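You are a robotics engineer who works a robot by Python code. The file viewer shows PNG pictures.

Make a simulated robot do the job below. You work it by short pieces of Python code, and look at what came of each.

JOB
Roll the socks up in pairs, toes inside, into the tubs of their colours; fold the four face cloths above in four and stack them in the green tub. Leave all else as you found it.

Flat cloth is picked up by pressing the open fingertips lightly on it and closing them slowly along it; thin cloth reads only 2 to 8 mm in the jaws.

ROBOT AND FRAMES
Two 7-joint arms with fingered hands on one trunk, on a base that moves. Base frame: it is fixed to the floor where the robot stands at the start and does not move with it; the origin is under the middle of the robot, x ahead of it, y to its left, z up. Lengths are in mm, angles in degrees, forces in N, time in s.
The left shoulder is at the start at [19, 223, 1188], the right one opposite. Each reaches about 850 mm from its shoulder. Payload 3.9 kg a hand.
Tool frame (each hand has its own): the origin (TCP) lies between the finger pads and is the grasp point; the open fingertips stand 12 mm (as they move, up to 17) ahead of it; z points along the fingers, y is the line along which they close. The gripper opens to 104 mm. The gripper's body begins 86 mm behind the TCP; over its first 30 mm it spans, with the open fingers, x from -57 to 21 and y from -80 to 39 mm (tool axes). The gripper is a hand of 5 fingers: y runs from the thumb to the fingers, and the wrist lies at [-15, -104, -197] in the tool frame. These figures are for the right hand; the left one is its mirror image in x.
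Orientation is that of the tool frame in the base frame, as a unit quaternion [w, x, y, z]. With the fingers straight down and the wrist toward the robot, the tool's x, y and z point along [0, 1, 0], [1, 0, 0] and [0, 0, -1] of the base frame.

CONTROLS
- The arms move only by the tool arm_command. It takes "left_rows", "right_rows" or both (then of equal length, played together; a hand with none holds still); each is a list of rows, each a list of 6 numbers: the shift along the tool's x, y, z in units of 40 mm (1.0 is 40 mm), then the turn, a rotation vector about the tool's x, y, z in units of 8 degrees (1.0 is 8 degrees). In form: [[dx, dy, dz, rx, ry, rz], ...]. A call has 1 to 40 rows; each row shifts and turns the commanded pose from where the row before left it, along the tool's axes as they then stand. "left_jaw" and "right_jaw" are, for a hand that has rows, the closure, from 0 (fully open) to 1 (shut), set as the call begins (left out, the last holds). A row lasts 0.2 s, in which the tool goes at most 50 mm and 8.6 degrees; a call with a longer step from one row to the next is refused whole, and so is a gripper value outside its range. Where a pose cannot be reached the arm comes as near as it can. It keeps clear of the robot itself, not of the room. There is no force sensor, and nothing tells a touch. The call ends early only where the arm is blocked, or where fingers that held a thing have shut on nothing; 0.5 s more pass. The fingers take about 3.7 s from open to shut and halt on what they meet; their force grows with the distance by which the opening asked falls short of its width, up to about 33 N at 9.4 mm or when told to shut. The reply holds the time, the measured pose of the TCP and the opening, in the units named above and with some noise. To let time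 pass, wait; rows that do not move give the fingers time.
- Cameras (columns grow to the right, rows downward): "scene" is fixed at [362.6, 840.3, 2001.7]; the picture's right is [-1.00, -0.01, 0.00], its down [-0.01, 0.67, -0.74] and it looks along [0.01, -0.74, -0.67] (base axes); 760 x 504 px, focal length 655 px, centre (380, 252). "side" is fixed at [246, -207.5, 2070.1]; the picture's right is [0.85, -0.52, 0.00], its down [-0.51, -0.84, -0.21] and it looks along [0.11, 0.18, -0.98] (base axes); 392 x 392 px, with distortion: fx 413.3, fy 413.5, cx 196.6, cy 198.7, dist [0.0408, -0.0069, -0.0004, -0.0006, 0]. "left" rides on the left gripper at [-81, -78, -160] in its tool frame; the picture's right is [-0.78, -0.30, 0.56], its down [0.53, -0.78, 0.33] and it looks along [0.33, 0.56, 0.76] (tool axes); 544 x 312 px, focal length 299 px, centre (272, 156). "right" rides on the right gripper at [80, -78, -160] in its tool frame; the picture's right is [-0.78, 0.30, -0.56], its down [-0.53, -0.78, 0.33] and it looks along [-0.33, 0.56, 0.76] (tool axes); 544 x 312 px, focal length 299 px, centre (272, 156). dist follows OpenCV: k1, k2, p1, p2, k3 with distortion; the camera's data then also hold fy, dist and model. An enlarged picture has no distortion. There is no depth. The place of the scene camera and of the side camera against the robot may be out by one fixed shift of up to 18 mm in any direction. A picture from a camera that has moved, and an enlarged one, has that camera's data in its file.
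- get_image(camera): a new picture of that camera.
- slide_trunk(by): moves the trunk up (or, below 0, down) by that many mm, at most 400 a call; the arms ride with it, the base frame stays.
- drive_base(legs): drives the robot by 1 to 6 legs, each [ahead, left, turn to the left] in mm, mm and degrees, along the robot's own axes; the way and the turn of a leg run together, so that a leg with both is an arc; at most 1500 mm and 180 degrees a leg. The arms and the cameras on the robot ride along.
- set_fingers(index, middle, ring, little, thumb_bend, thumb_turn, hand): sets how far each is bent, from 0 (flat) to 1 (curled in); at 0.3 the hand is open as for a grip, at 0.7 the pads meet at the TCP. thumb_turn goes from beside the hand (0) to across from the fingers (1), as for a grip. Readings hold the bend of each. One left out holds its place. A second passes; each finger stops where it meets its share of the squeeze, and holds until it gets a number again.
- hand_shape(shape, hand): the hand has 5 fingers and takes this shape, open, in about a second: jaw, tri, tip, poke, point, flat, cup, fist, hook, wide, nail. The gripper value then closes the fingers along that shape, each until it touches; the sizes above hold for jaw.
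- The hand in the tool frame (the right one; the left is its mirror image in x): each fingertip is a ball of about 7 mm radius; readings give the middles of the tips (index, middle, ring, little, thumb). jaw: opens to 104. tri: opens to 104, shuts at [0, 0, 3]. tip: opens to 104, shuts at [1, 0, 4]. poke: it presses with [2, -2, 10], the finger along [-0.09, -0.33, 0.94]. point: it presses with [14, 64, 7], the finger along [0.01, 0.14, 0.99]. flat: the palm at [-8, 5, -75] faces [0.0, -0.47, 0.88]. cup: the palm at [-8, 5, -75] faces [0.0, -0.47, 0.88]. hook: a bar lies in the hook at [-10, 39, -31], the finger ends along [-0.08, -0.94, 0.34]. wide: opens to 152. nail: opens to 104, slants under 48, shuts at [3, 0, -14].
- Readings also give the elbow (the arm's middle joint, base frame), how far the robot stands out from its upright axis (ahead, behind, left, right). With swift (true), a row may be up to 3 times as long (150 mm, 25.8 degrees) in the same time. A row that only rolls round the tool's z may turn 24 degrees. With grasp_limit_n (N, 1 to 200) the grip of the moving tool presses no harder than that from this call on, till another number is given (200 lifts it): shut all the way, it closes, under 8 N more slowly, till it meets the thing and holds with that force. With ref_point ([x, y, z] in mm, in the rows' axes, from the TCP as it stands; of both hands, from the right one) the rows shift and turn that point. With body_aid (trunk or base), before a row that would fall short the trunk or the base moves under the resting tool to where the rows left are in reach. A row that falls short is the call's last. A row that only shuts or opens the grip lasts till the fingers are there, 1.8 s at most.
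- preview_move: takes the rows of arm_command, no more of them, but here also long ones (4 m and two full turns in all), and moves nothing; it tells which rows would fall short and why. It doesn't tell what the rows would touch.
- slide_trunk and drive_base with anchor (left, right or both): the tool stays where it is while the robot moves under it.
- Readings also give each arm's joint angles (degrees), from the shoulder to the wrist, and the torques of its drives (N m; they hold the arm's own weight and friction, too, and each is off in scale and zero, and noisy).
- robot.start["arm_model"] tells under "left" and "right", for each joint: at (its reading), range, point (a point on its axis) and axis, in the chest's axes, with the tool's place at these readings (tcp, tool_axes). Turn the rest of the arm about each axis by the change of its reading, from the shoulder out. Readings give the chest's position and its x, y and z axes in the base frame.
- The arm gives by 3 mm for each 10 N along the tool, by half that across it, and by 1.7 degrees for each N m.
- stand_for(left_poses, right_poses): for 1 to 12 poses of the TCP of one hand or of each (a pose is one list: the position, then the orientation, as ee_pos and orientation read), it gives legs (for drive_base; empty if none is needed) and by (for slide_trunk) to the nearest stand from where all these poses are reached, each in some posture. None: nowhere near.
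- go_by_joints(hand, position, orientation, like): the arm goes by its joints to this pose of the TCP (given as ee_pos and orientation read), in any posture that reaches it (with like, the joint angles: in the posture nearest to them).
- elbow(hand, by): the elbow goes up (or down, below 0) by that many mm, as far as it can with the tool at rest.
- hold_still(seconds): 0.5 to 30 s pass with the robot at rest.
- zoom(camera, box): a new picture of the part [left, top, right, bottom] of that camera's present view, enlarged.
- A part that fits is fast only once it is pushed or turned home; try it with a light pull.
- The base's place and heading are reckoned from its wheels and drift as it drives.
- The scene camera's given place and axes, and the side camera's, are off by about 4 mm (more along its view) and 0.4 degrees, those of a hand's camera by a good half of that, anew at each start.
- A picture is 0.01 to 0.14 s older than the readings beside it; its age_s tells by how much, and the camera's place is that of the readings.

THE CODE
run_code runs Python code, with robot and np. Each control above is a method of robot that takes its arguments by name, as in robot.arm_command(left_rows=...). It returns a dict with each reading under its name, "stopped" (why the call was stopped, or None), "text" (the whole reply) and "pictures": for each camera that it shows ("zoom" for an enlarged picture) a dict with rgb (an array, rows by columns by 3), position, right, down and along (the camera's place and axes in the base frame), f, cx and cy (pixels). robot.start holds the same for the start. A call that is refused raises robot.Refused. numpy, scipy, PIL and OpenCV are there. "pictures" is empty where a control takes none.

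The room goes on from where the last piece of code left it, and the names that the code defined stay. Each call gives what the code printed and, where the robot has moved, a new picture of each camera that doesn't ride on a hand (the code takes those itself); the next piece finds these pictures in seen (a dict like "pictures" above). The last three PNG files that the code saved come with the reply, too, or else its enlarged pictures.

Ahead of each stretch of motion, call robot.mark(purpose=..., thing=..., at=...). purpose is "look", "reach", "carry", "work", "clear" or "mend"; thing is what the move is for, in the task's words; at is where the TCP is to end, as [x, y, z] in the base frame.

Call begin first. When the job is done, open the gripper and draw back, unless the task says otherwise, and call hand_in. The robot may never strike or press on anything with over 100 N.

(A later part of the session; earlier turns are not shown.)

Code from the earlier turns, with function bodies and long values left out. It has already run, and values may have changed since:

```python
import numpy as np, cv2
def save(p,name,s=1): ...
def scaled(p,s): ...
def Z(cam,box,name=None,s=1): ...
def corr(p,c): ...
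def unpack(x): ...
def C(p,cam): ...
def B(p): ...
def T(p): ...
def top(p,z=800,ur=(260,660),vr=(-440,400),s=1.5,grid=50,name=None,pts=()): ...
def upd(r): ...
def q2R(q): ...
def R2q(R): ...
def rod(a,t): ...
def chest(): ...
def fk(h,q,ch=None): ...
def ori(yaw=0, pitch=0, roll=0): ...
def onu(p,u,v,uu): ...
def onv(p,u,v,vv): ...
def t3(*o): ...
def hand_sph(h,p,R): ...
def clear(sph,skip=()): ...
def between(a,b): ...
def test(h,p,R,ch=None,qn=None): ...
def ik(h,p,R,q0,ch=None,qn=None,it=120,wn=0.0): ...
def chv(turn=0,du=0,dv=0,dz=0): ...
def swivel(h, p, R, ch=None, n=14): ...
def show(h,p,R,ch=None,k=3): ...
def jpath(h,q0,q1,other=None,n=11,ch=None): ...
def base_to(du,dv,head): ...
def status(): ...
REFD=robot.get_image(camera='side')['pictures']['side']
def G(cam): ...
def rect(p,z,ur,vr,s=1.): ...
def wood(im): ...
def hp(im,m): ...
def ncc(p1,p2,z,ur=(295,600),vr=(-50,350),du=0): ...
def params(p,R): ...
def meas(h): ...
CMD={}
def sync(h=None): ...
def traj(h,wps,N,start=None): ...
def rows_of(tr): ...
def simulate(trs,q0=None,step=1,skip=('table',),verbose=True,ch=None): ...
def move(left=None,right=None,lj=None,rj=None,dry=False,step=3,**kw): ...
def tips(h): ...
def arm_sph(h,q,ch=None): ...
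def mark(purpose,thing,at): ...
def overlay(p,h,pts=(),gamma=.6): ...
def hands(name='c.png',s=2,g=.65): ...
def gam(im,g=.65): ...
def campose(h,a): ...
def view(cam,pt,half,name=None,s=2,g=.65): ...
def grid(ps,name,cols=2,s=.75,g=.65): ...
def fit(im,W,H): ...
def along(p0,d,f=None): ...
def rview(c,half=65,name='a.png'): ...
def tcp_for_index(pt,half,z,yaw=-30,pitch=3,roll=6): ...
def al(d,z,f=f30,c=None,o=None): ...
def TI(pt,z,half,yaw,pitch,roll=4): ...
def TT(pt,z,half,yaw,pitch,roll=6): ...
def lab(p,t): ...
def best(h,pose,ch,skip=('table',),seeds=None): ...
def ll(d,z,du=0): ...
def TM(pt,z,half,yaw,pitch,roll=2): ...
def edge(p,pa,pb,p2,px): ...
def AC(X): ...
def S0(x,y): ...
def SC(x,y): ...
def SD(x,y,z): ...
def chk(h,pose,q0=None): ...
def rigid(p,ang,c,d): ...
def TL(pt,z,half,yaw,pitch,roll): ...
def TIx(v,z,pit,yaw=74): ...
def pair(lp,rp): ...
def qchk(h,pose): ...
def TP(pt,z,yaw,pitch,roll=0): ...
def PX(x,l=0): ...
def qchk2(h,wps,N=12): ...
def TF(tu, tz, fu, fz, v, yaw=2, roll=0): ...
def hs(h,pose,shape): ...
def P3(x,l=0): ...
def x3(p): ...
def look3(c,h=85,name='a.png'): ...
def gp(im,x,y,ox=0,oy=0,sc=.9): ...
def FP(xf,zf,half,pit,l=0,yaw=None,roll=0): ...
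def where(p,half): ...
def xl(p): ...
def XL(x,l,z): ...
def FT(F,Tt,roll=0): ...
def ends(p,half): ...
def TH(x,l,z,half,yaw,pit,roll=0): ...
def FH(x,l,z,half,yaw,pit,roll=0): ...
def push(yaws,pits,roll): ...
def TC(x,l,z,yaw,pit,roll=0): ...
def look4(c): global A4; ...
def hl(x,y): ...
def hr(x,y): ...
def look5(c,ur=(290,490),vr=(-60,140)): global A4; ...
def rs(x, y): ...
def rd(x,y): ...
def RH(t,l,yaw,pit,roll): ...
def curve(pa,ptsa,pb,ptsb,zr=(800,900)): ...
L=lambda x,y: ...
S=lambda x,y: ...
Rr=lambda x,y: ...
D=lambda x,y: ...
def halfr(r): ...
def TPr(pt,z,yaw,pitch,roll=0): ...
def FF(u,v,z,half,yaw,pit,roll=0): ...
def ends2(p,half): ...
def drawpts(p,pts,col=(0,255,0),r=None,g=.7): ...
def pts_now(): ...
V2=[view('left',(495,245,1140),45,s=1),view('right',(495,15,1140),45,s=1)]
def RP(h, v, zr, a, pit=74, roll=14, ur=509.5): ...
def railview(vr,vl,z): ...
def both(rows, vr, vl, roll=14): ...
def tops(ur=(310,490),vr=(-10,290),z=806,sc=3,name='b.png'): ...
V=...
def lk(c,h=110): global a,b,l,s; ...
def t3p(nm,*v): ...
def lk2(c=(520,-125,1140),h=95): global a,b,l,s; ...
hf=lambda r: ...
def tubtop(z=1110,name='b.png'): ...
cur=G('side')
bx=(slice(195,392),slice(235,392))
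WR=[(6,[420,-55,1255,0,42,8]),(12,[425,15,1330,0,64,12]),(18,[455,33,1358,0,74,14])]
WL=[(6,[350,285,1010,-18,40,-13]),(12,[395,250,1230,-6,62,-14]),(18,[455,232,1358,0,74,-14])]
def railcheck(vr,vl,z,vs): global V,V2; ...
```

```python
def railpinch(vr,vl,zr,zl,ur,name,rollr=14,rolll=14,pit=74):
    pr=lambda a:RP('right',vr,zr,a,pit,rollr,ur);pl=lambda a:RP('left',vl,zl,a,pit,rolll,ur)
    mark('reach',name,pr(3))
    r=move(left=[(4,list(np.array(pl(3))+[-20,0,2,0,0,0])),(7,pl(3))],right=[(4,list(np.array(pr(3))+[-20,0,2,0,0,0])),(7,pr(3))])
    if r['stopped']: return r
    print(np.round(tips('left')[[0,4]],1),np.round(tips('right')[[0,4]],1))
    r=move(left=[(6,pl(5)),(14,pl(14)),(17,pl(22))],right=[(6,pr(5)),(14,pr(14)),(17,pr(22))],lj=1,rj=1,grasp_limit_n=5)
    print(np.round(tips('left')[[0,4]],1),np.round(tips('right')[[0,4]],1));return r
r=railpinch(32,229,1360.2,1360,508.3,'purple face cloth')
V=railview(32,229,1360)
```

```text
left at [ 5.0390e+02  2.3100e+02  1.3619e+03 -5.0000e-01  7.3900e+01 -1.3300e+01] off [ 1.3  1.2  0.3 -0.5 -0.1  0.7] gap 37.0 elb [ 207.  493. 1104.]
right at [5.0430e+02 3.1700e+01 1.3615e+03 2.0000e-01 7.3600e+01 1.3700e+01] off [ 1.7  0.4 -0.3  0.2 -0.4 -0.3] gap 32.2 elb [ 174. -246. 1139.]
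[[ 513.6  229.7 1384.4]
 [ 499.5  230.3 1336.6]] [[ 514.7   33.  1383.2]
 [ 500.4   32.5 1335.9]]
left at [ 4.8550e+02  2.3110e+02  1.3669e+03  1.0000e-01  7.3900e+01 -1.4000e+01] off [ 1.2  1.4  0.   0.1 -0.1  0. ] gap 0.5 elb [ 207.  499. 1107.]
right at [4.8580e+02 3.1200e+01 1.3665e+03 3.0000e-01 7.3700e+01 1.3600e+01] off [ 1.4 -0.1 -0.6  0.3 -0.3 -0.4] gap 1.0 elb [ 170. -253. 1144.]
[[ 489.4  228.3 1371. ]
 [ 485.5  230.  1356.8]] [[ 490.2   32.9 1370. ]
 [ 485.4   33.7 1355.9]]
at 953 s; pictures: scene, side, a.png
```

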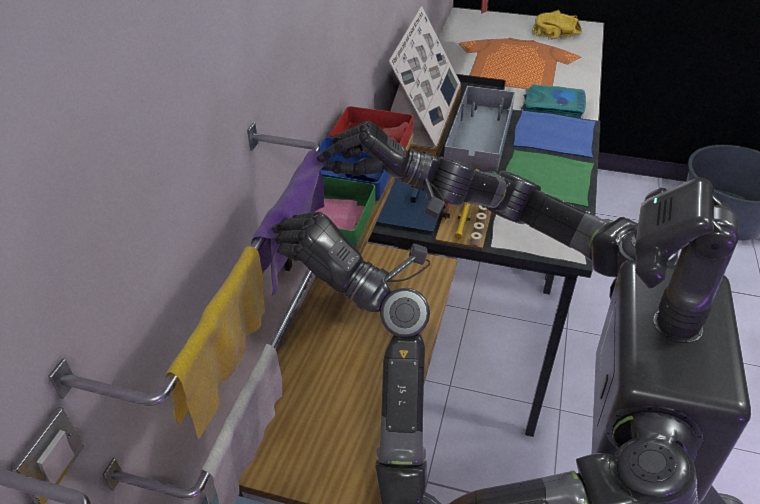

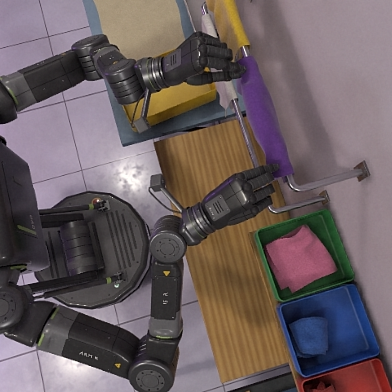

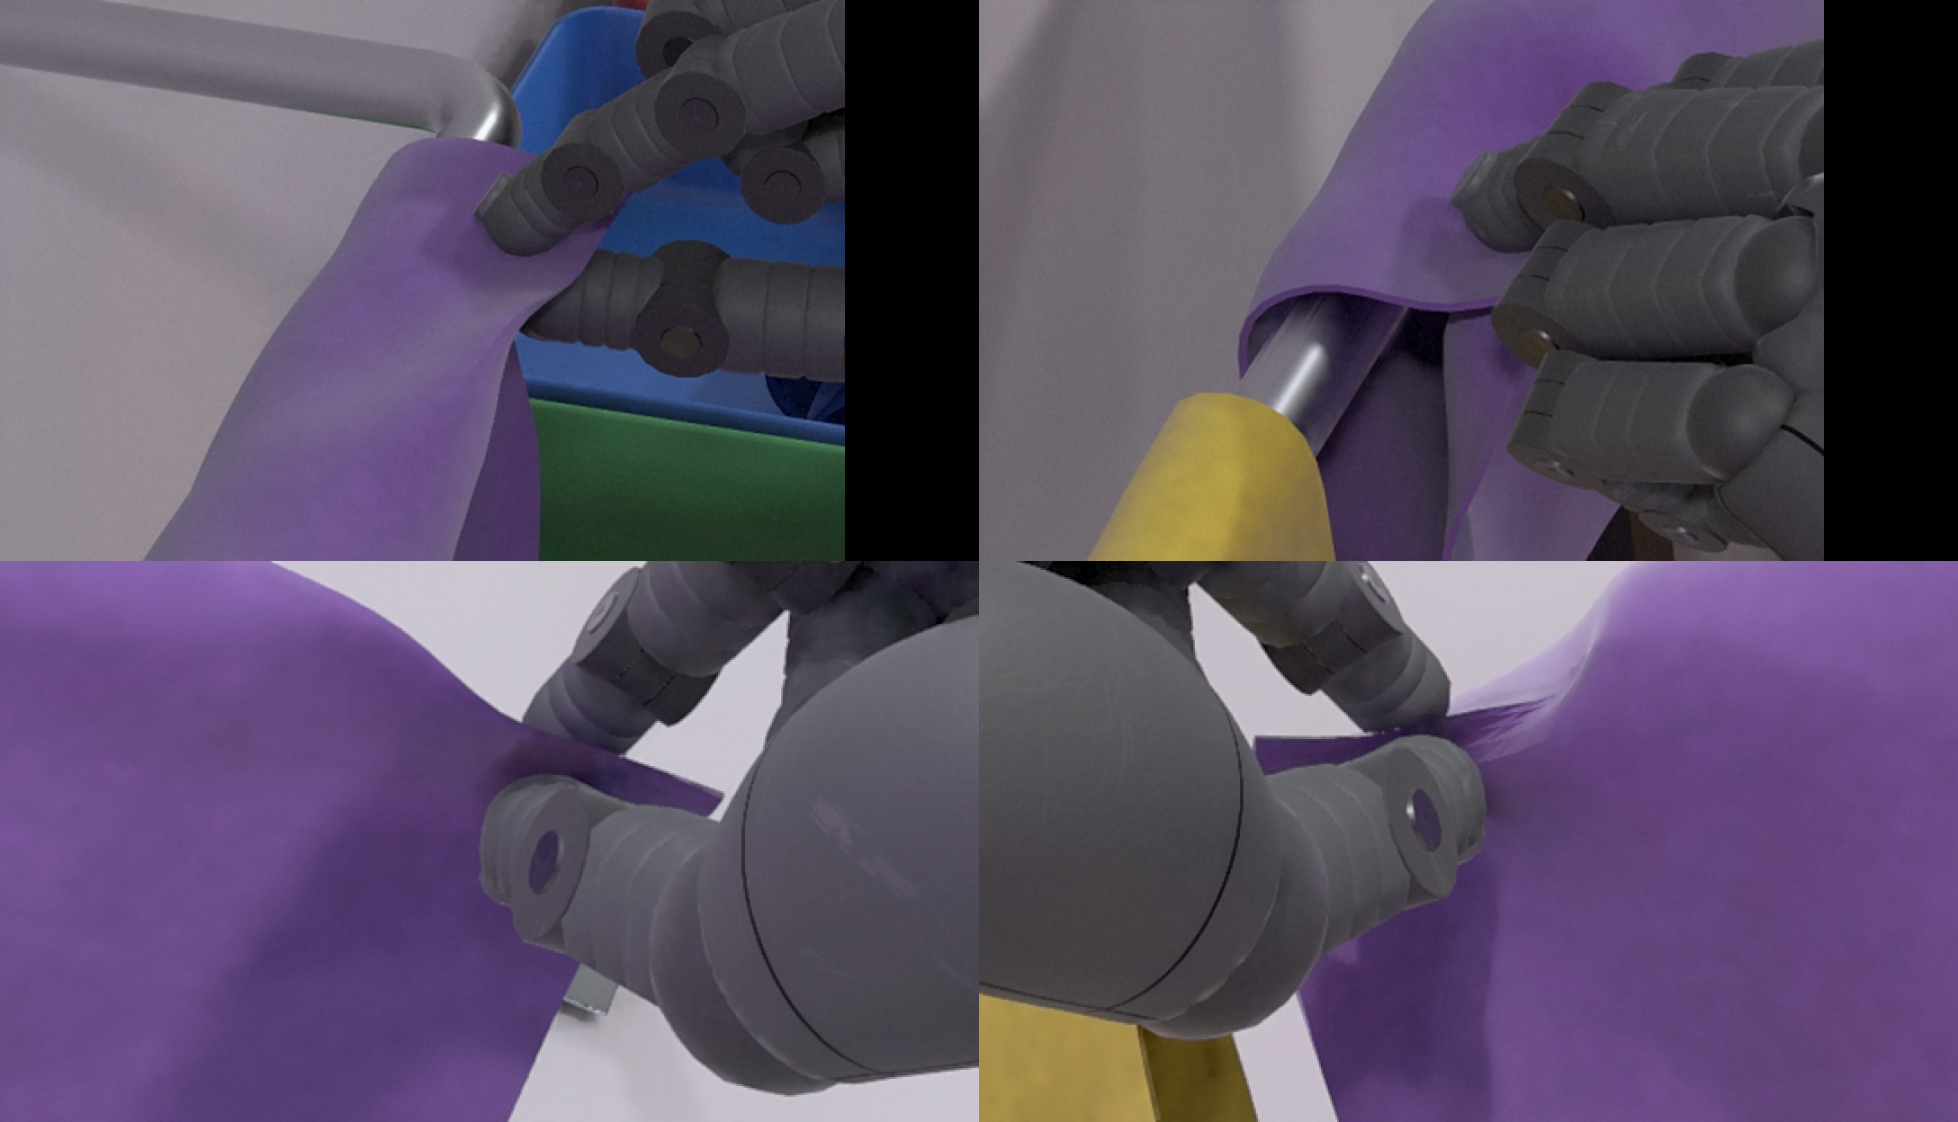

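```python
WL,WR=both([(4,445,1380,70),(9,390,1375,64),(13,382,1270,58,2),(18,385,1090,50,5),(21,415,995,44,6),(25,470,942,41,7),(27,476,918,38,7),(31,444,882,30,7),(35,394,842,19,7),(38,360,819,10,7),(40,352,813,7,7)],31.3,229.7)
trs=move(left=WL,right=WR,dry=True,step=4)
```

```text
max step 38.0 3.3
 0 l [ 73  22 -41 109  -4 -58  54] e0 [(40, 'upcloth', 'fm'), (146, 'tray', 'elb')] | r [ 78  40 -47 112   2 -52  65] e0 [(42, 'upcloth', 'fm'), (48, 'uprail', 'fm')] | (69, 'cam', 'cam')
 4 l [ 77  22 -39 115   3 -69  51] e0 [(72, 'upcloth', 'fm'), (166, 'tray', 'elb')] | r [ 83  42 -47 118  12 -61  63] e0 [(73, 'upcloth', 'fm'), (81, 'uprail', 'fm')] | (69, 'cam', 'cam')
 8 l [ 80  22 -38 123   8 -83  51] e0 [(106, 'upcloth', 'fm'), (180, 'tray', 'elb')] | r [ 86  44 -45 126  21 -72  63] e0 [(107, 'upcloth', 'fm'), (116, 'uprail', 'fm')] | (69, 'cam', 'cam')
12 l [ 72  24 -40 131   6 -87  54] e0 [(98, 'upcloth', 'fm'), (139, 'tray', 'elb')] | r [ 79  47 -47 134  18 -75  68] e0 [(99, 'upcloth', 'fm'), (108, 'uprail', 'fm')] | (69, 'cam', 'cam')
16 l [ 52  30 -47 136  -6 -79  61] e0 [(82, 'tray', 'elb'), (92, 'upcloth', 'fm')] | r [ 60  51 -54 139   1 -70  76] e0 [(88, 'tubs', 'lit'), (93, 'upcloth', 'fm')] | (69, 'cam', 'cam')
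20 l [ 37  34 -52 127 -17 -65  70] e0 [(67, 'lowcloth', 'fm'), (101, 'tray', 'elb')] | r [ 45  50 -61 129 -14 -60  84] e0 [(34, 'shelf', 'lit'), (44, 'tubs', 'lit')] | (69, 'cam', 'cam')
24 l [ 37  31 -53 110 -17 -52  73] e0 [(7, 'lowcloth', 'fm'), (62, 'tray', 'fore')] | r [ 44  44 -62 112 -16 -49  86] e0 [(9, 'lowcloth', 'fm'), (51, 'shelf', 'kn')] | (69, 'cam', 'cam')
28 l [ 38  29 -55 103 -13 -50  73] e0 [(42, 'lowcloth', 'fm'), (43, 'tray', 'fore')] | r [ 45  42 -64 105 -12 -46  86] e0 [(42, 'lowcloth', 'fm'), (90, 'shelf', 'palm')] | (69, 'cam', 'cam')
32 l [ 35  31 -56 107  -7 -55  72] e0 [(43, 'tray', 'fore'), (87, 'lowcloth', 'kn')] | r [ 44  44 -67 109  -5 -50  84] e0 [(87, 'lowcloth', 'kn'), (126, 'shelf', 'palm')] | (69, 'cam', 'cam')
36 l [ 33  33 -58 111   3 -62  71] e0 [(47, 'tray', 'fore'), (83, 'ltable', 'kn')] | r [ 43  47 -70 113   6 -55  82] e0 [(139, 'lowcloth', 'kn'), (164, 'shelf', 'heel')] | (69, 'cam', 'cam')
40 l [ 33  34 -58 112  11 -67  69] e0 [(50, 'tray', 'fore'), (72, 'ltable', 'kn')] | r [ 44  47 -71 114  15 -58  80] e0 [(167, 'lowcloth', 'kn'), (179, 'shelf', 'heel')] | (69, 'cam', 'cam')
every row is in reach
left fingertips at the last pose, as now bent (base frame): [[408.0, 132.0, 810.0], [401.0, 160.0, 866.0], [402.0, 178.0, 868.0], [405.0, 190.0, 870.0], [394.0, 138.0, 809.0]]
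right fingertips at the last pose, as now bent (base frame): [[356.0, -57.0, 810.0], [335.0, -76.0, 865.0], [328.0, -92.0, 868.0], [324.0, -104.0, 870.0], [341.0, -53.0, 809.0]]
at 954 s; pictures: scene, side
```

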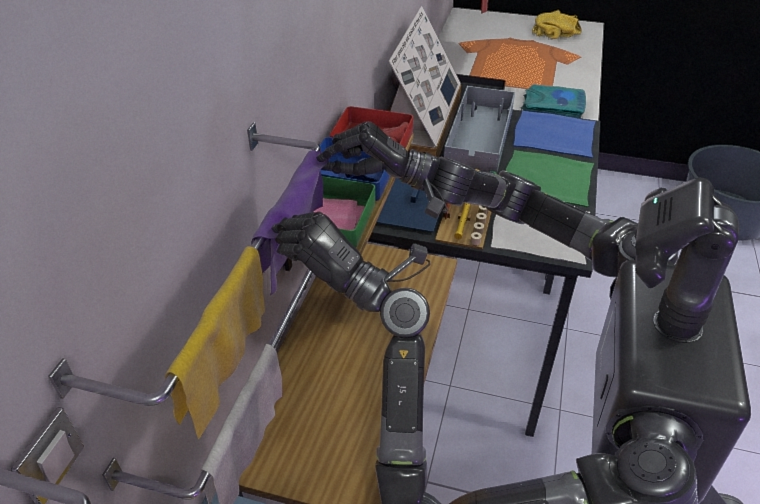

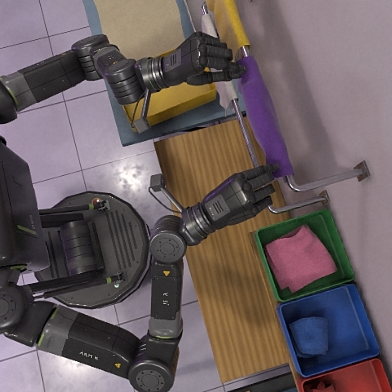

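```python
WL,WR=both([(4,445,1380,70),(9,390,1375,64),(13,382,1270,58,2),(18,385,1090,50,5),(21,412,995,44,6),(26,470,945,42,7)],31.3,229.7)
mark('carry','purple face cloth',WR[-1][1])
r=move(left=WL,right=WR,lj=1,rj=1,grasp_limit_n=6)
V=[view('scene',(470,140,880),150,s=1),view('side',(470,140,890),160,s=1),C(G('left'),'left'),C(G('right'),'right')]
grid(V,'a.png',cols=2,s=.9);a,s,l,b=V
```

```text
left at [471.1 238.4 945.    0.   42.1 -14.1] off [ 1.1  1.7  0.   0.   0.1 -0.1] gap 0.0 elb [ 88. 539. 959.]
right at [470.8  38.1 944.9  -0.   42.1  14.1] off [ 0.8 -0.2 -0.1 -0.   0.1  0.1] gap 0.7 elb [  87. -269. 1009.]
at 960 s; pictures: scene, side, a.png
```

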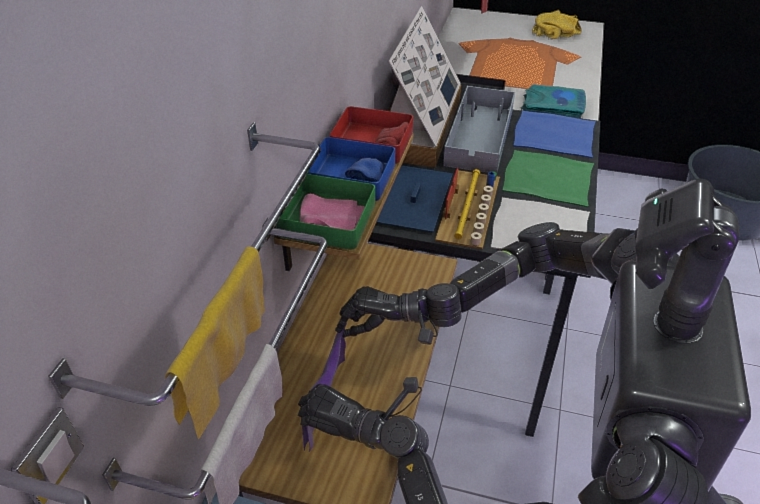

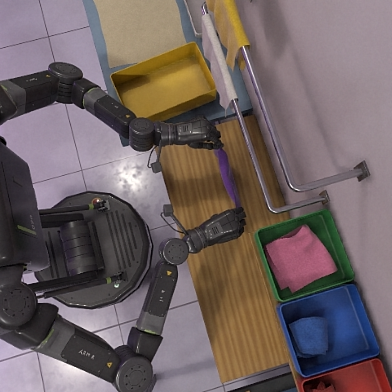

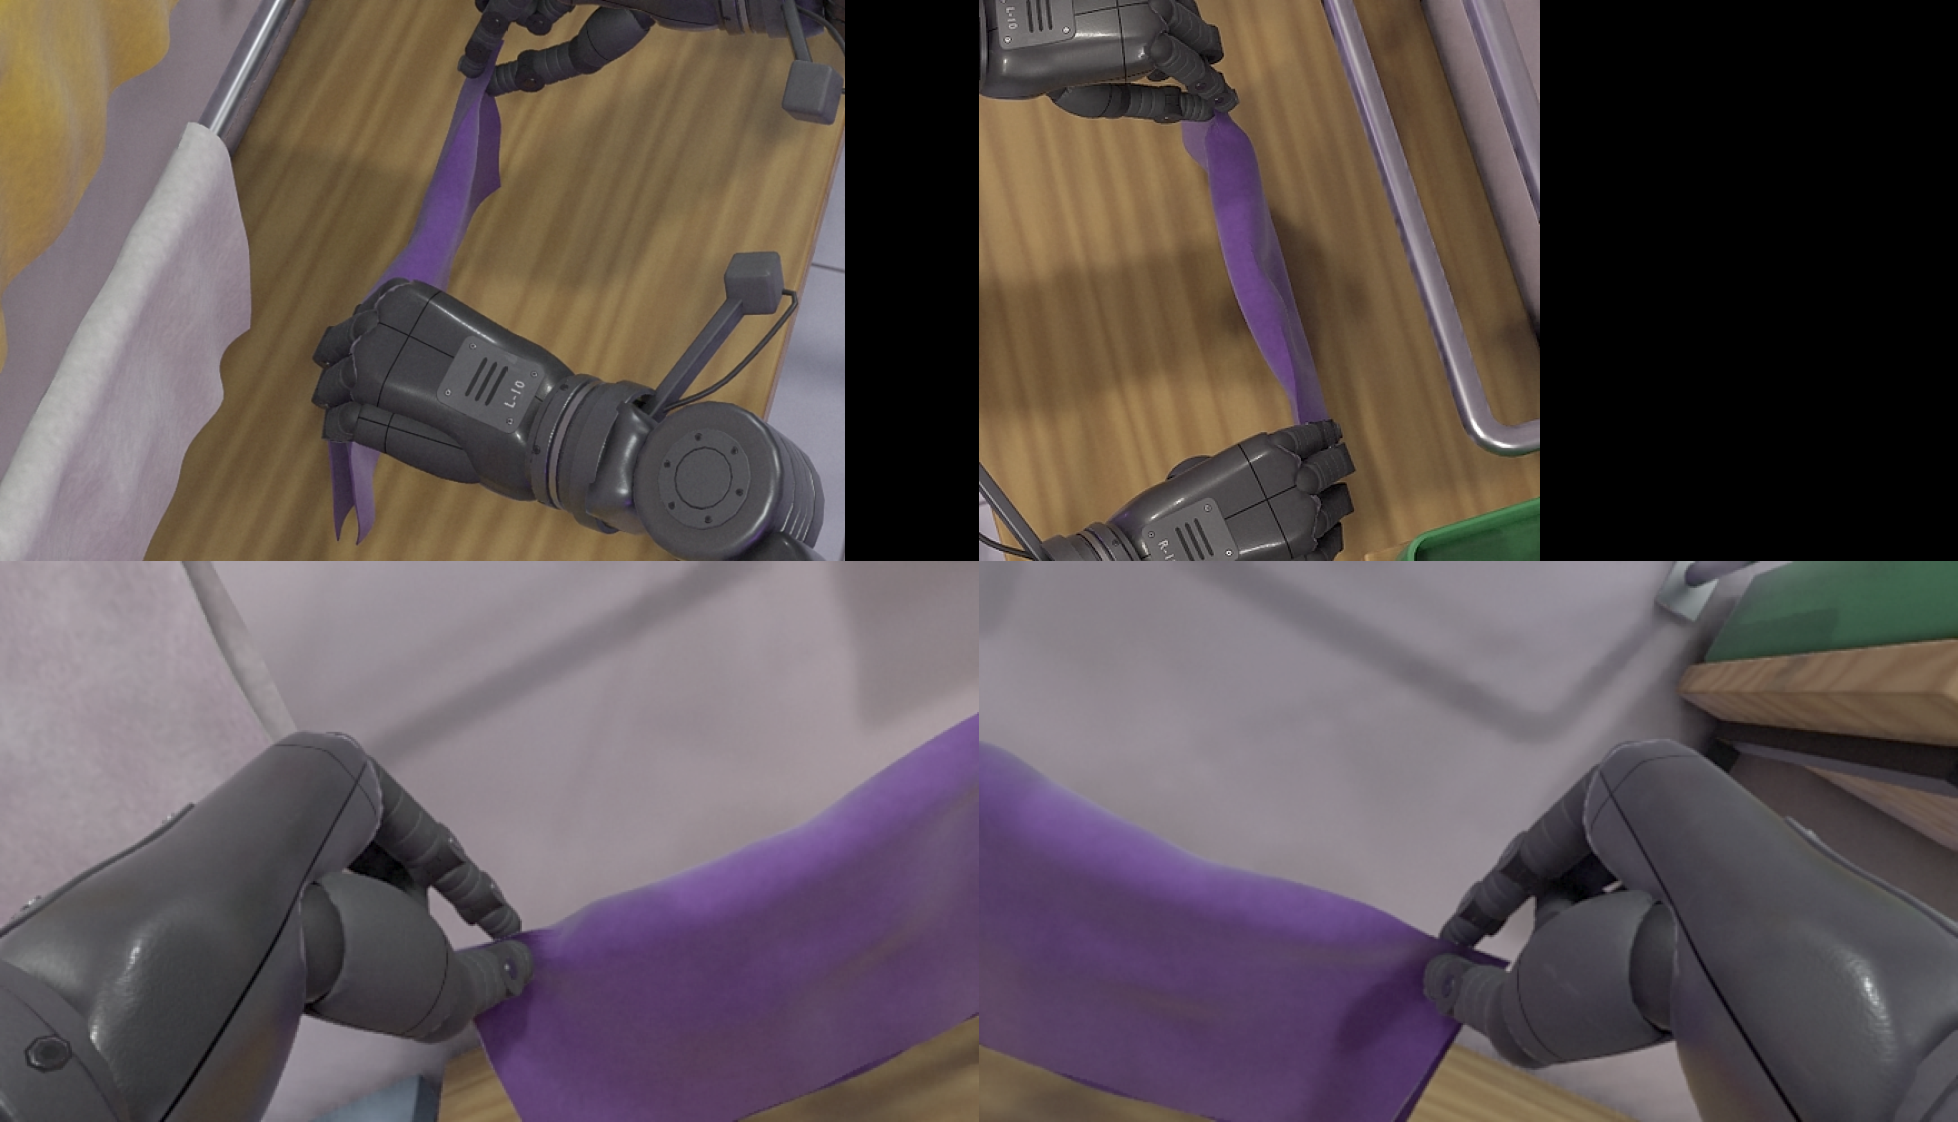

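```python
LAY=[(3,476,918,38),(7,444,882,30),(11,394,842,19),(14,360,819,10),(16,352,813,7)]
WL,WR=both(LAY,38.3,236.7)
mark('work','purple face cloth',WR[-1][1])
r=move(left=WL,right=WR)
print(np.round(tips('left')[[0,4]],1),np.round(tips('right')[[0,4]],1))
V=[view('scene',(400,140,805),130,s=1),view('side',(400,140,805),160,s=1),C(G('left'),'left'),C(G('right'),'right')]
grid(V,'a.png',cols=2,s=.9);a,s,l,b=V;tops()
```

```text
left at [ 3.527e+02  2.381e+02  8.139e+02  1.000e-01  6.800e+00 -1.390e+01] off [ 0.7  1.4  0.9  0.1 -0.2  0.1] gap 0.0 elb [ 66. 555. 955.]
right at [ 3.523e+02  3.770e+01  8.142e+02 -1.000e-01  6.800e+00  1.390e+01] off [ 0.3 -0.6  1.2 -0.1 -0.2 -0.1] gap 0.7 elb [  74. -285. 1017.]
[[356.7 235.6 811.3]
 [341.8 237.1 809.3]] [[356.6  40.6 811.1]
 [341.6  39.5 810.2]]
at 963 s; pictures: scene, side, a.png, b.png
```

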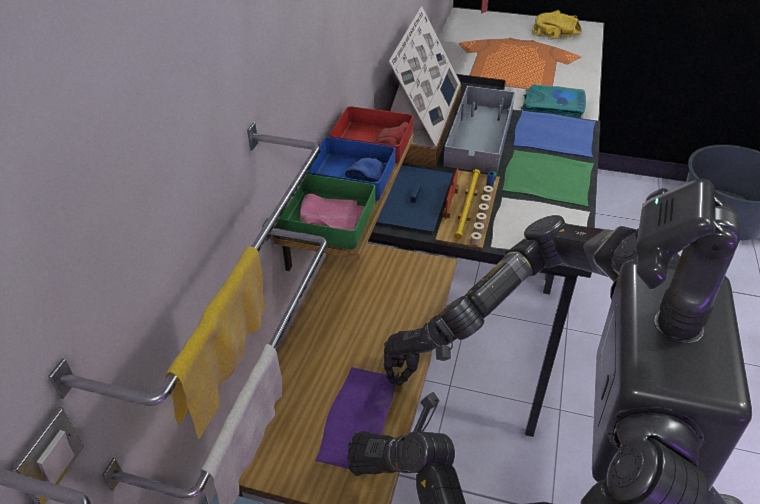

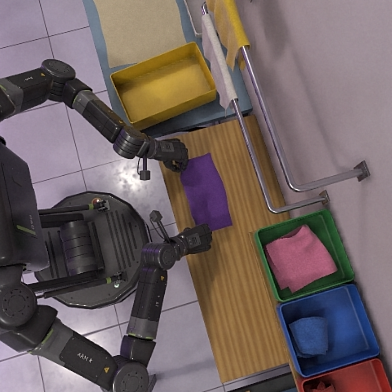

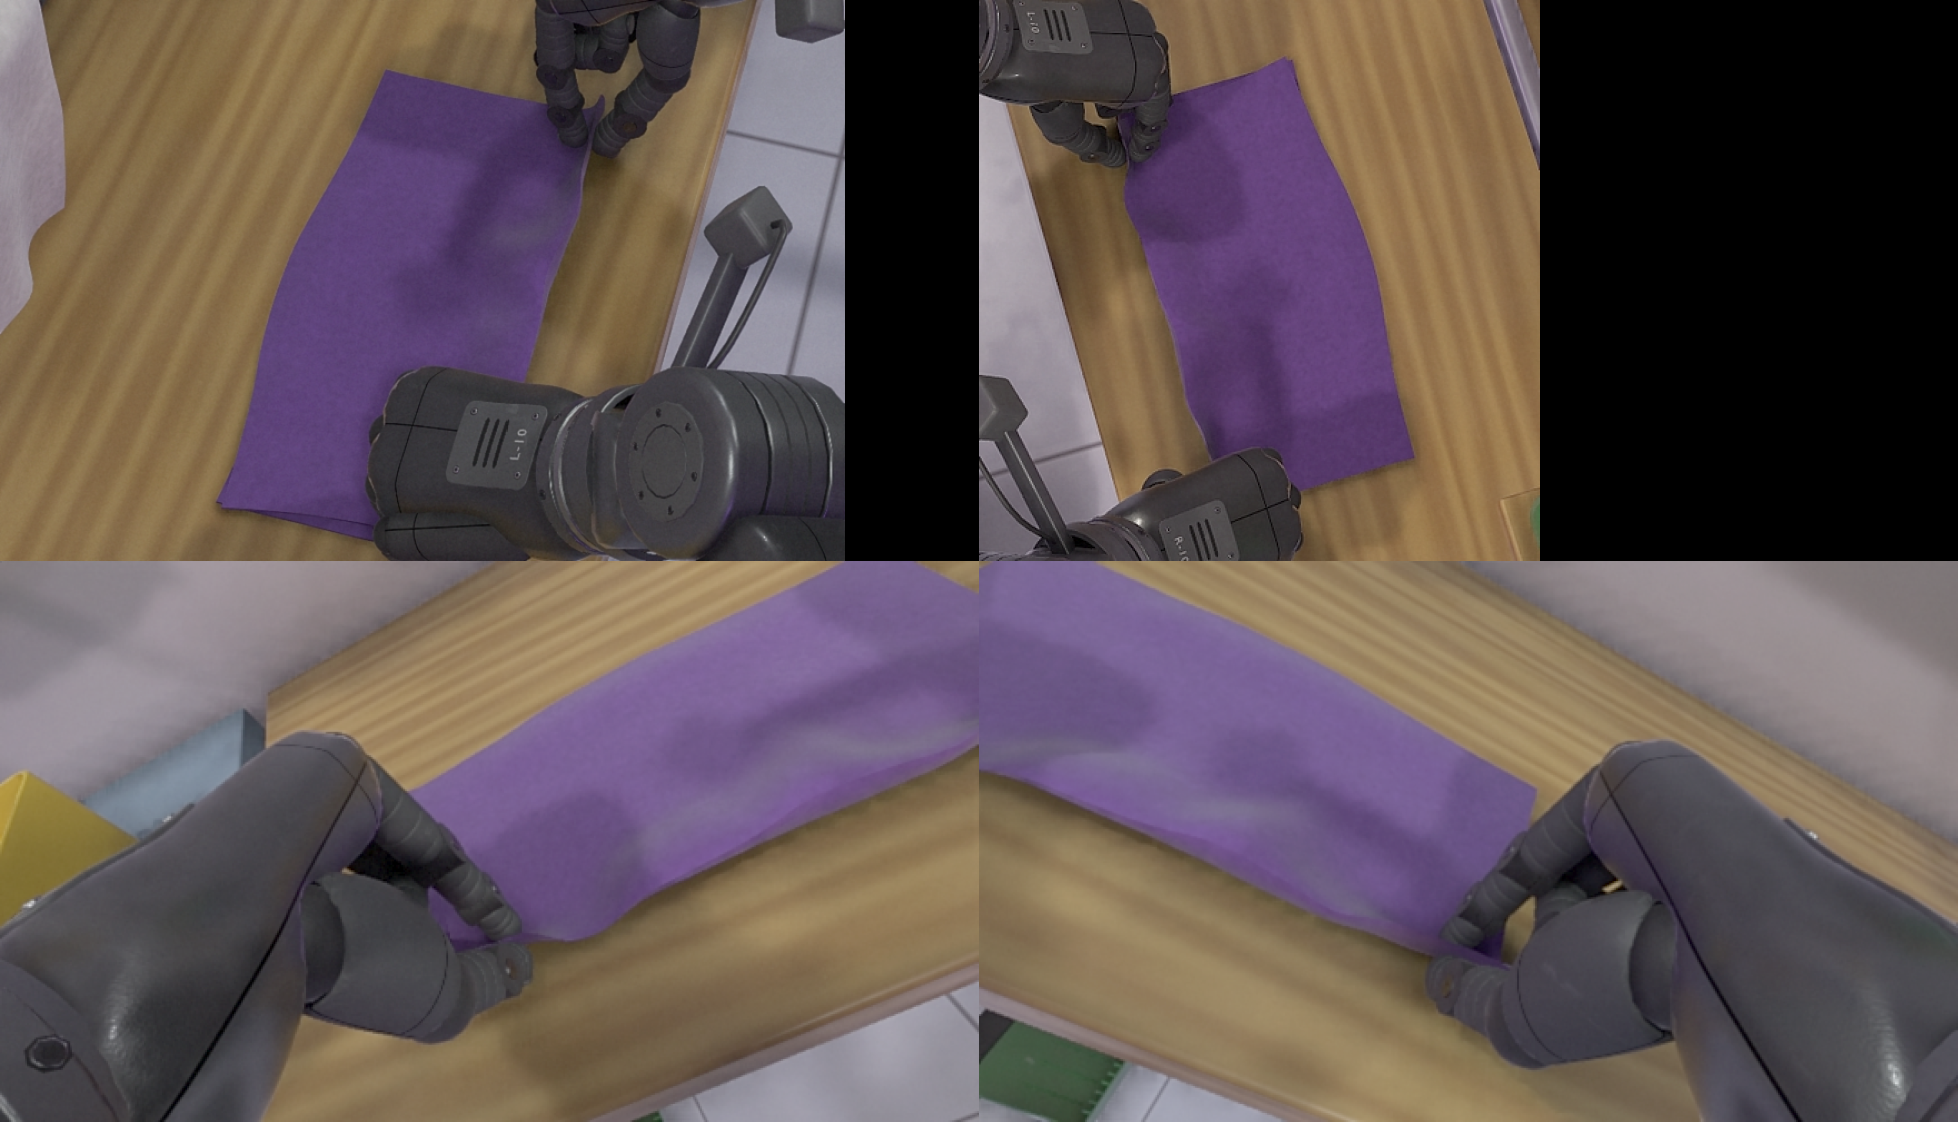

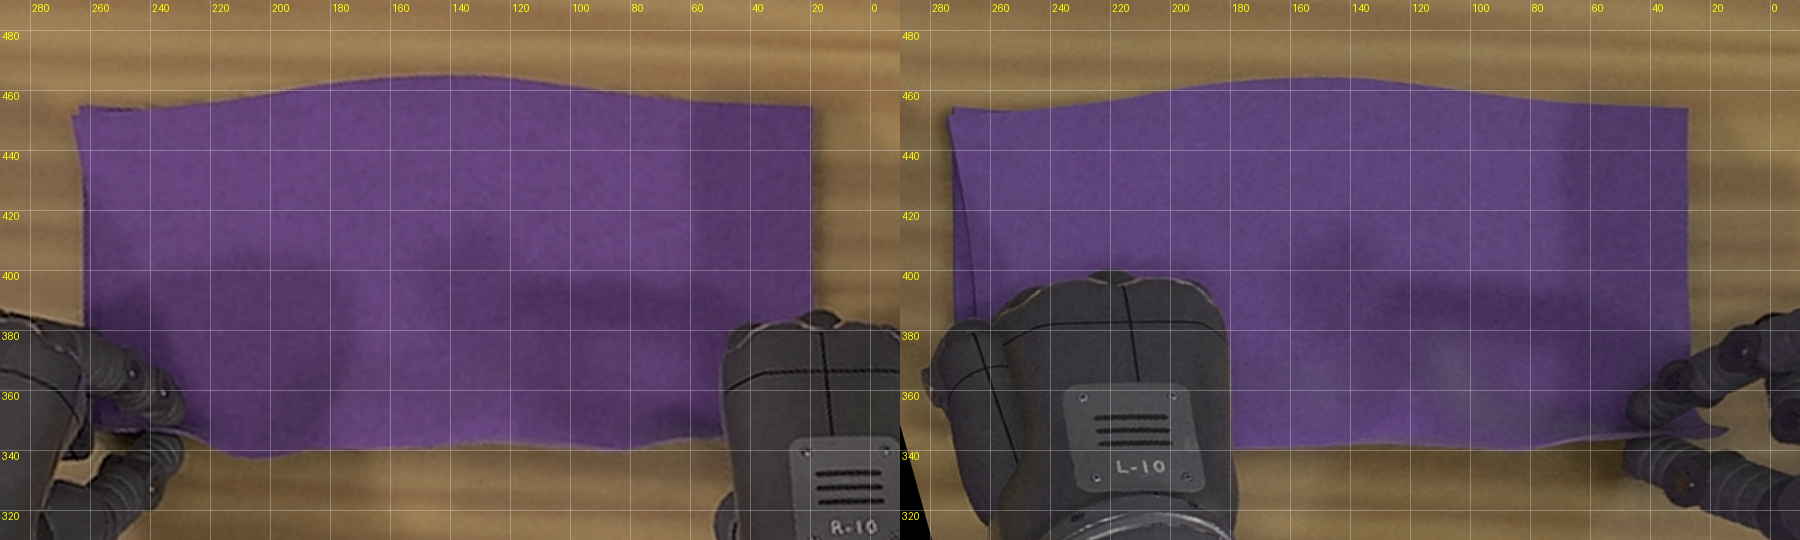

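```python
cL=CMD['left'].copy()
WL=[(3,cL+[-7,0,0,0,0,0]),(6,cL+[-8,0,22,-3,-1,0]),(12,[372,236,842,-45,3,-7]),(19,[391,232,826,-90,0,0])]
trs=move(left=WL,dry=True,step=2)
q=simulate({'left':trs['left']},verbose=False)
FL=[(3,[391,205,840,-90,0,0]),(6,[391,172,861,-90,-2,0]),(8,[391,144,866,-90,-5,0]),(11,[391,104,854,-90,-10,0]),(14,[391,78,824,-90,-14,0])]
_=simulate({'left':traj('left',FL,14,start=[391,218,812,-90,0,0])},q0=q,step=2)
```

```text
max step 10.1 8.7
 0 l [ 33  33 -58 112  11 -67  69] e0 [(50, 'tray', 'fore'), (72, 'ltable', 'kn')] | (68, 'cam', 'cam')
 2 l [ 33  34 -58 113  10 -67  69] e0 [(52, 'tray', 'fore'), (72, 'ltable', 'kn')] | (68, 'cam', 'cam')
 4 l [ 33  34 -58 114  11 -68  69] e0 [(56, 'tray', 'fore'), (75, 'ltable', 'kn')] | (69, 'cam', 'cam')
 6 l [ 35  35 -57 115  16 -69  66] e0 [(65, 'tray', 'fore'), (84, 'ltable', 'kn')] | (76, 'cam', 'cam')
 8 l [ 40  37 -59 113  26 -63  56] e0 [(68, 'tray', 'fore'), (91, 'ltable', 'kn')] | (90, 'cam', 'cam')
10 l [ 47  39 -63 106  43 -55  35] e0 [(77, 'tray', 'fore'), (102, 'ltable', 'thm')] | (112, 'cam', 'cam')
12 l [ 54  38 -67  99  61 -51  11] e0 [(78, 'tray', 'flange'), (93, 'ltable', 'thm')] | (135, 'cam', 'cam')
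14 l [ 58  36 -70  91  77 -52 -14] e0 [(78, 'tray', 'flange'), (87, 'ltable', 'thm')] | (137, 'fm', 'fm')
16 l [ 60  32 -70  82  88 -58 -38] e0 [(64, 'lowcloth', 'wrist'), (79, 'tray', 'flange')] | (129, 'fm', 'fm')
18 l [ 62  28 -70  75  93 -63 -53] e0 [(45, 'lowcloth', 'wrist'), (80, 'tray', 'flange')] | (127, 'fm', 'fm')
19 l [ 62  28 -70  74  93 -64 -55] e0 [(42, 'lowcloth', 'wrist'), (80, 'tray', 'flange')] | (127, 'fm', 'fm')
every row is in reach
left fingertips at the last pose, as now bent (base frame): [[437.0, 118.0, 822.0], [449.0, 121.0, 884.0], [465.0, 119.0, 891.0], [477.0, 117.0, 897.0], [443.0, 132.0, 823.0]]
 0 l [ 61  26 -71  72  92 -62 -56] e0 [(42, 'lowcloth', 'wrist'), (75, 'tray', 'fore')] | (113, 'fm', 'fm')
 2 l [ 62  26 -71  74  92 -63 -53] e0 [(42, 'lowcloth', 'wrist'), (90, 'tray', 'fore')] | (106, 'fm', 'fm')
 4 l [ 64  24 -71  75  91 -64 -50] e0 [(42, 'lowcloth', 'wrist'), (99, 'tray', 'elb')] | (90, 'fm', 'kn')
 6 l [ 67  21 -72  74  90 -65 -46] e0 [(42, 'lowcloth', 'wrist'), (105, 'tray', 'elb')] | (66, 'fm', 'kn')
 8 l [ 69  16 -74  72  87 -67 -42] e0 [(42, 'lowcloth', 'wrist'), (111, 'tray', 'elb')] | (37, 'fm', 'kn')
10 l [ 71  10 -77  67  85 -67 -39] e0 [(42, 'lowcloth', 'wrist'), (116, 'tray', 'elb')] | (10, 'fm', 'kn')
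12 l [ 71   4 -79  61  83 -68 -38] e0 [(42, 'lowcloth', 'wrist'), (116, 'tray', 'elb')] | (-5, 'fm', 'fm')
14 l [ 70  -1 -81  54  81 -67 -39] e0 [(42, 'lowcloth', 'wrist'), (115, 'tray', 'elb')] | (-16, 'kn', 'kn')
at 963 s; pictures: scene, side
```

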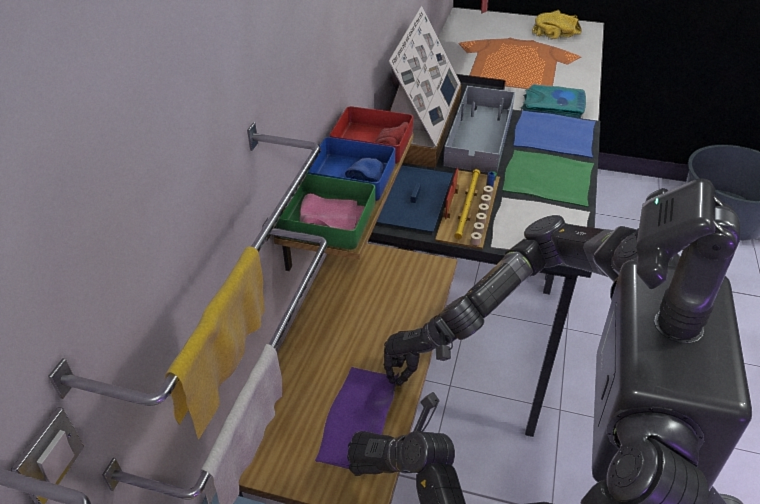

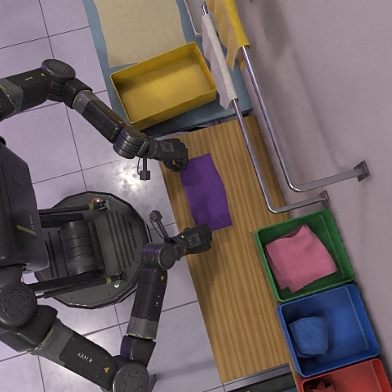

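```python
import inspect
print(CMD); print(LAY)
status()
```

```text
{'left': array([352. , 236.7, 813. ,   0. ,   7. , -14. ]), 'right': array([352. ,  38.3, 813. ,   0. ,   7. ,  14. ])}
[(3, 476, 918, 38), (7, 444, 882, 30), (11, 394, 842, 19), (14, 360, 819, 10), (16, 352, 813, 7)]
left tcp [352.7 238.1 813.9] gap 0.0 q [ 34  34 -58 112  12 -67  69] elb [ 66. 555. 955.] [(32, 'table', 'thm'), (50, 'tray', 'fore'), (71, 'ltable', 'kn')]
right tcp [352.3  37.7 814.2] gap 0.7 q [ 44  47 -70 114  16 -59  79] elb [  74. -285. 1017.] [(32, 'table', 'thm'), (165, 'lowcloth', 'kn'), (177, 'shelf', 'heel')]
t 963.4 base [-112.4  165.8] -15.1 chest z 1189.7 stopped None
at 963 s; pictures: none, as the robot has not moved
```

```python
print(tops())
V=[view('scene',(400,140,810),170,s=1),view('side',(400,140,810),190,s=1),view('left',(400,180,810),160,s=1),view('right',(400,100,810),160,s=1)]
grid(V,'a.png',cols=2,s=.9)
print(np.round(tips('left'),1),np.round(tips('right'),1))
```

```text
(540, 1800, 3)
[[356.7 235.6 811.3]
 [344.7 260.9 867.5]
 [342.1 277.6 869.8]
 [340.  291.4 873. ]
 [341.8 237.1 809.3]] [[356.6  40.6 811.1]
 [343.2  14.7 868.5]
 [340.5  -1.9 870.6]
 [341.  -14.6 872.7]
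 [341.6  39.5 810.2]]
at 963 s; pictures: b.png, a.png
```

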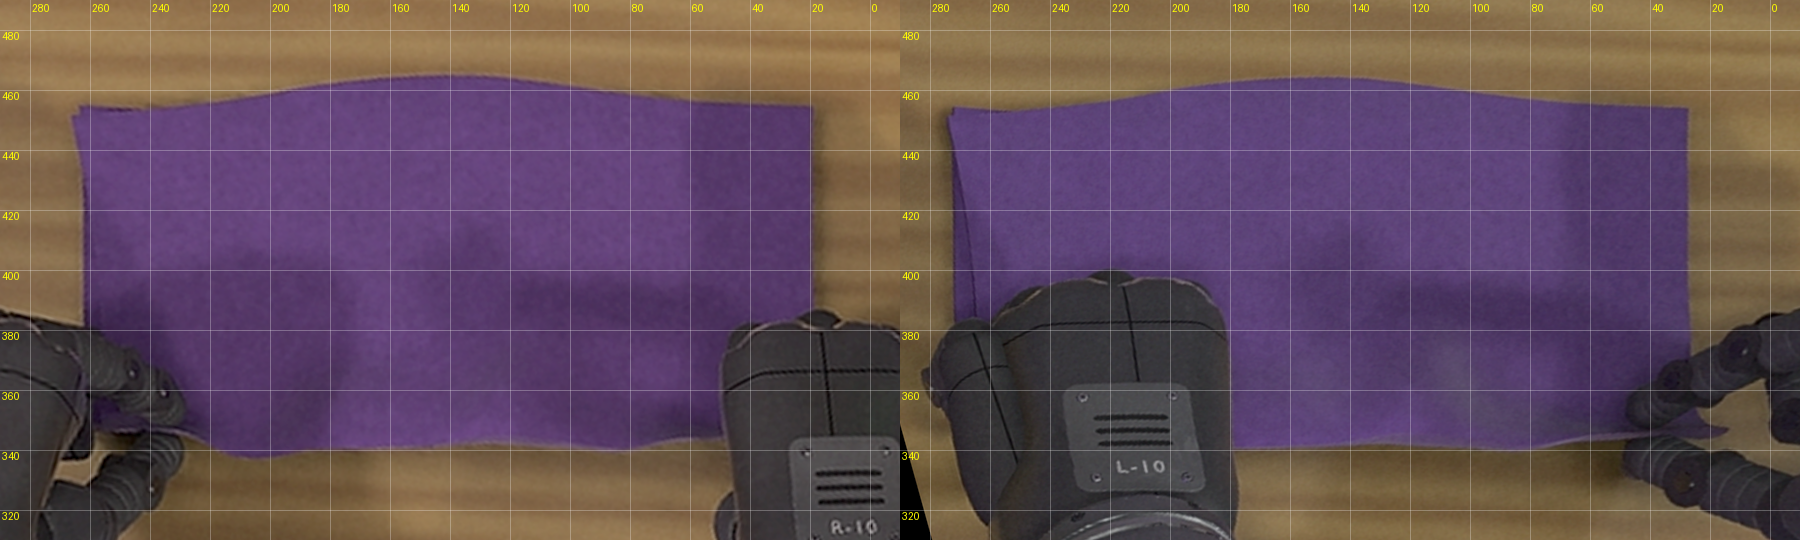

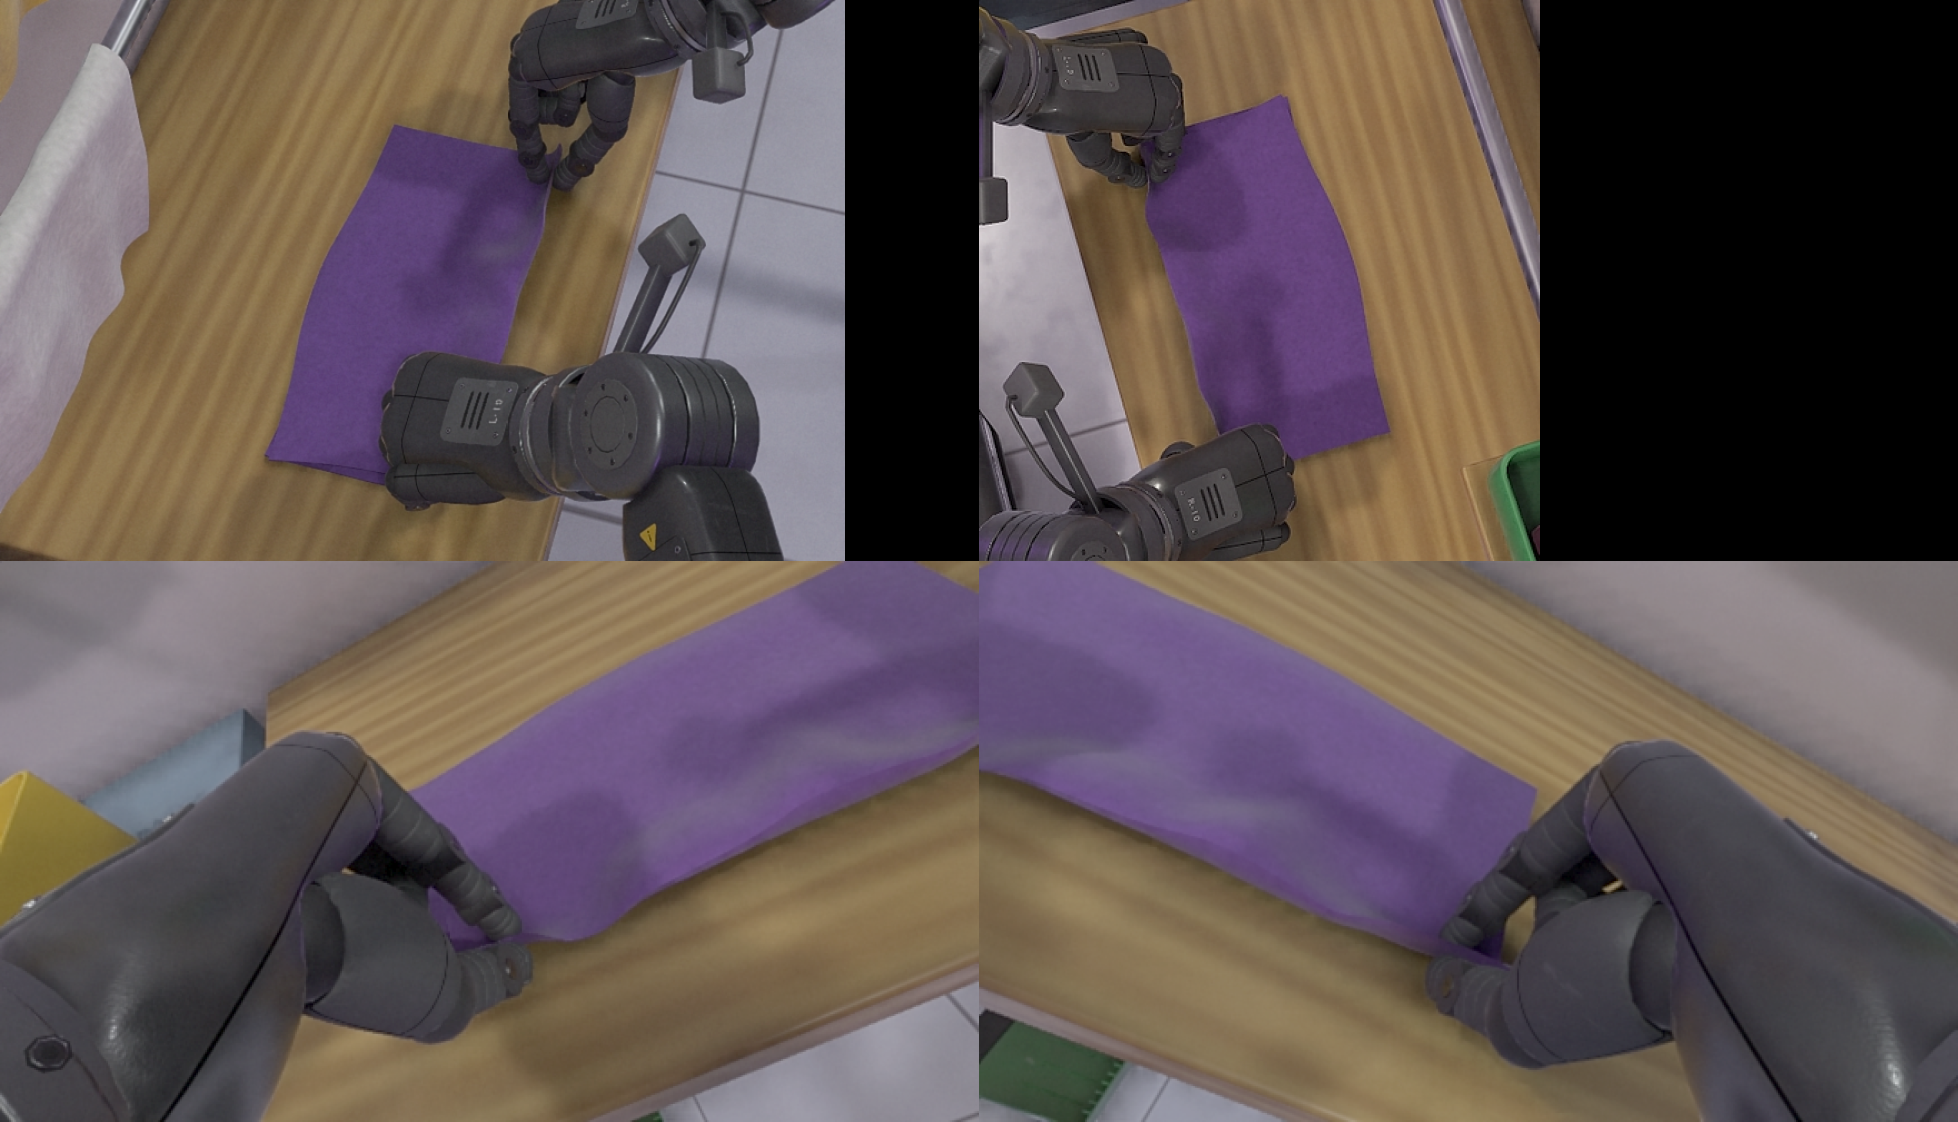

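```python
cL=CMD['left'].copy()
WL=[(3,cL+[-7,0,0,0,0,0]),(6,cL+[-8,0,22,-4,-1,0]),(13,[372,236,842,-46,3,-7]),(21,[391,232,826,-90,0,0])]
trs=move(left=WL,dry=True,step=3)
```

```text
max step 10.2 7.4
 0 l [ 33  33 -58 112  11 -67  69] e0 [(50, 'tray', 'fore'), (72, 'ltable', 'kn')] | (68, 'cam', 'cam')
 3 l [ 33  34 -58 113  10 -68  70] e0 [(53, 'tray', 'fore'), (72, 'ltable', 'kn')] | (68, 'cam', 'cam')
 6 l [ 36  35 -58 115  17 -68  65] e0 [(65, 'tray', 'fore'), (84, 'ltable', 'kn')] | (78, 'cam', 'cam')
 9 l [ 42  38 -60 111  32 -60  49] e0 [(70, 'tray', 'fore'), (95, 'ltable', 'kn')] | (99, 'cam', 'cam')
12 l [ 52  39 -66 101  55 -52  19] e0 [(77, 'tray', 'flange'), (96, 'ltable', 'thm')] | (128, 'cam', 'cam')
15 l [ 58  36 -69  91  75 -52 -12] e0 [(78, 'tray', 'flange'), (87, 'ltable', 'thm')] | (138, 'fm', 'fm')
18 l [ 61  31 -70  80  89 -59 -42] e0 [(59, 'lowcloth', 'wrist'), (79, 'tray', 'flange')] | (129, 'fm', 'fm')
21 l [ 62  28 -70  74  93 -64 -55] e0 [(42, 'lowcloth', 'wrist'), (80, 'tray', 'flange')] | (127, 'fm', 'fm')
every row is in reach
left fingertips at the last pose, as now bent (base frame): [[437.0, 118.0, 822.0], [449.0, 121.0, 884.0], [465.0, 119.0, 891.0], [477.0, 116.0, 897.0], [443.0, 132.0, 823.0]]
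at 963 s; pictures: scene, side
```

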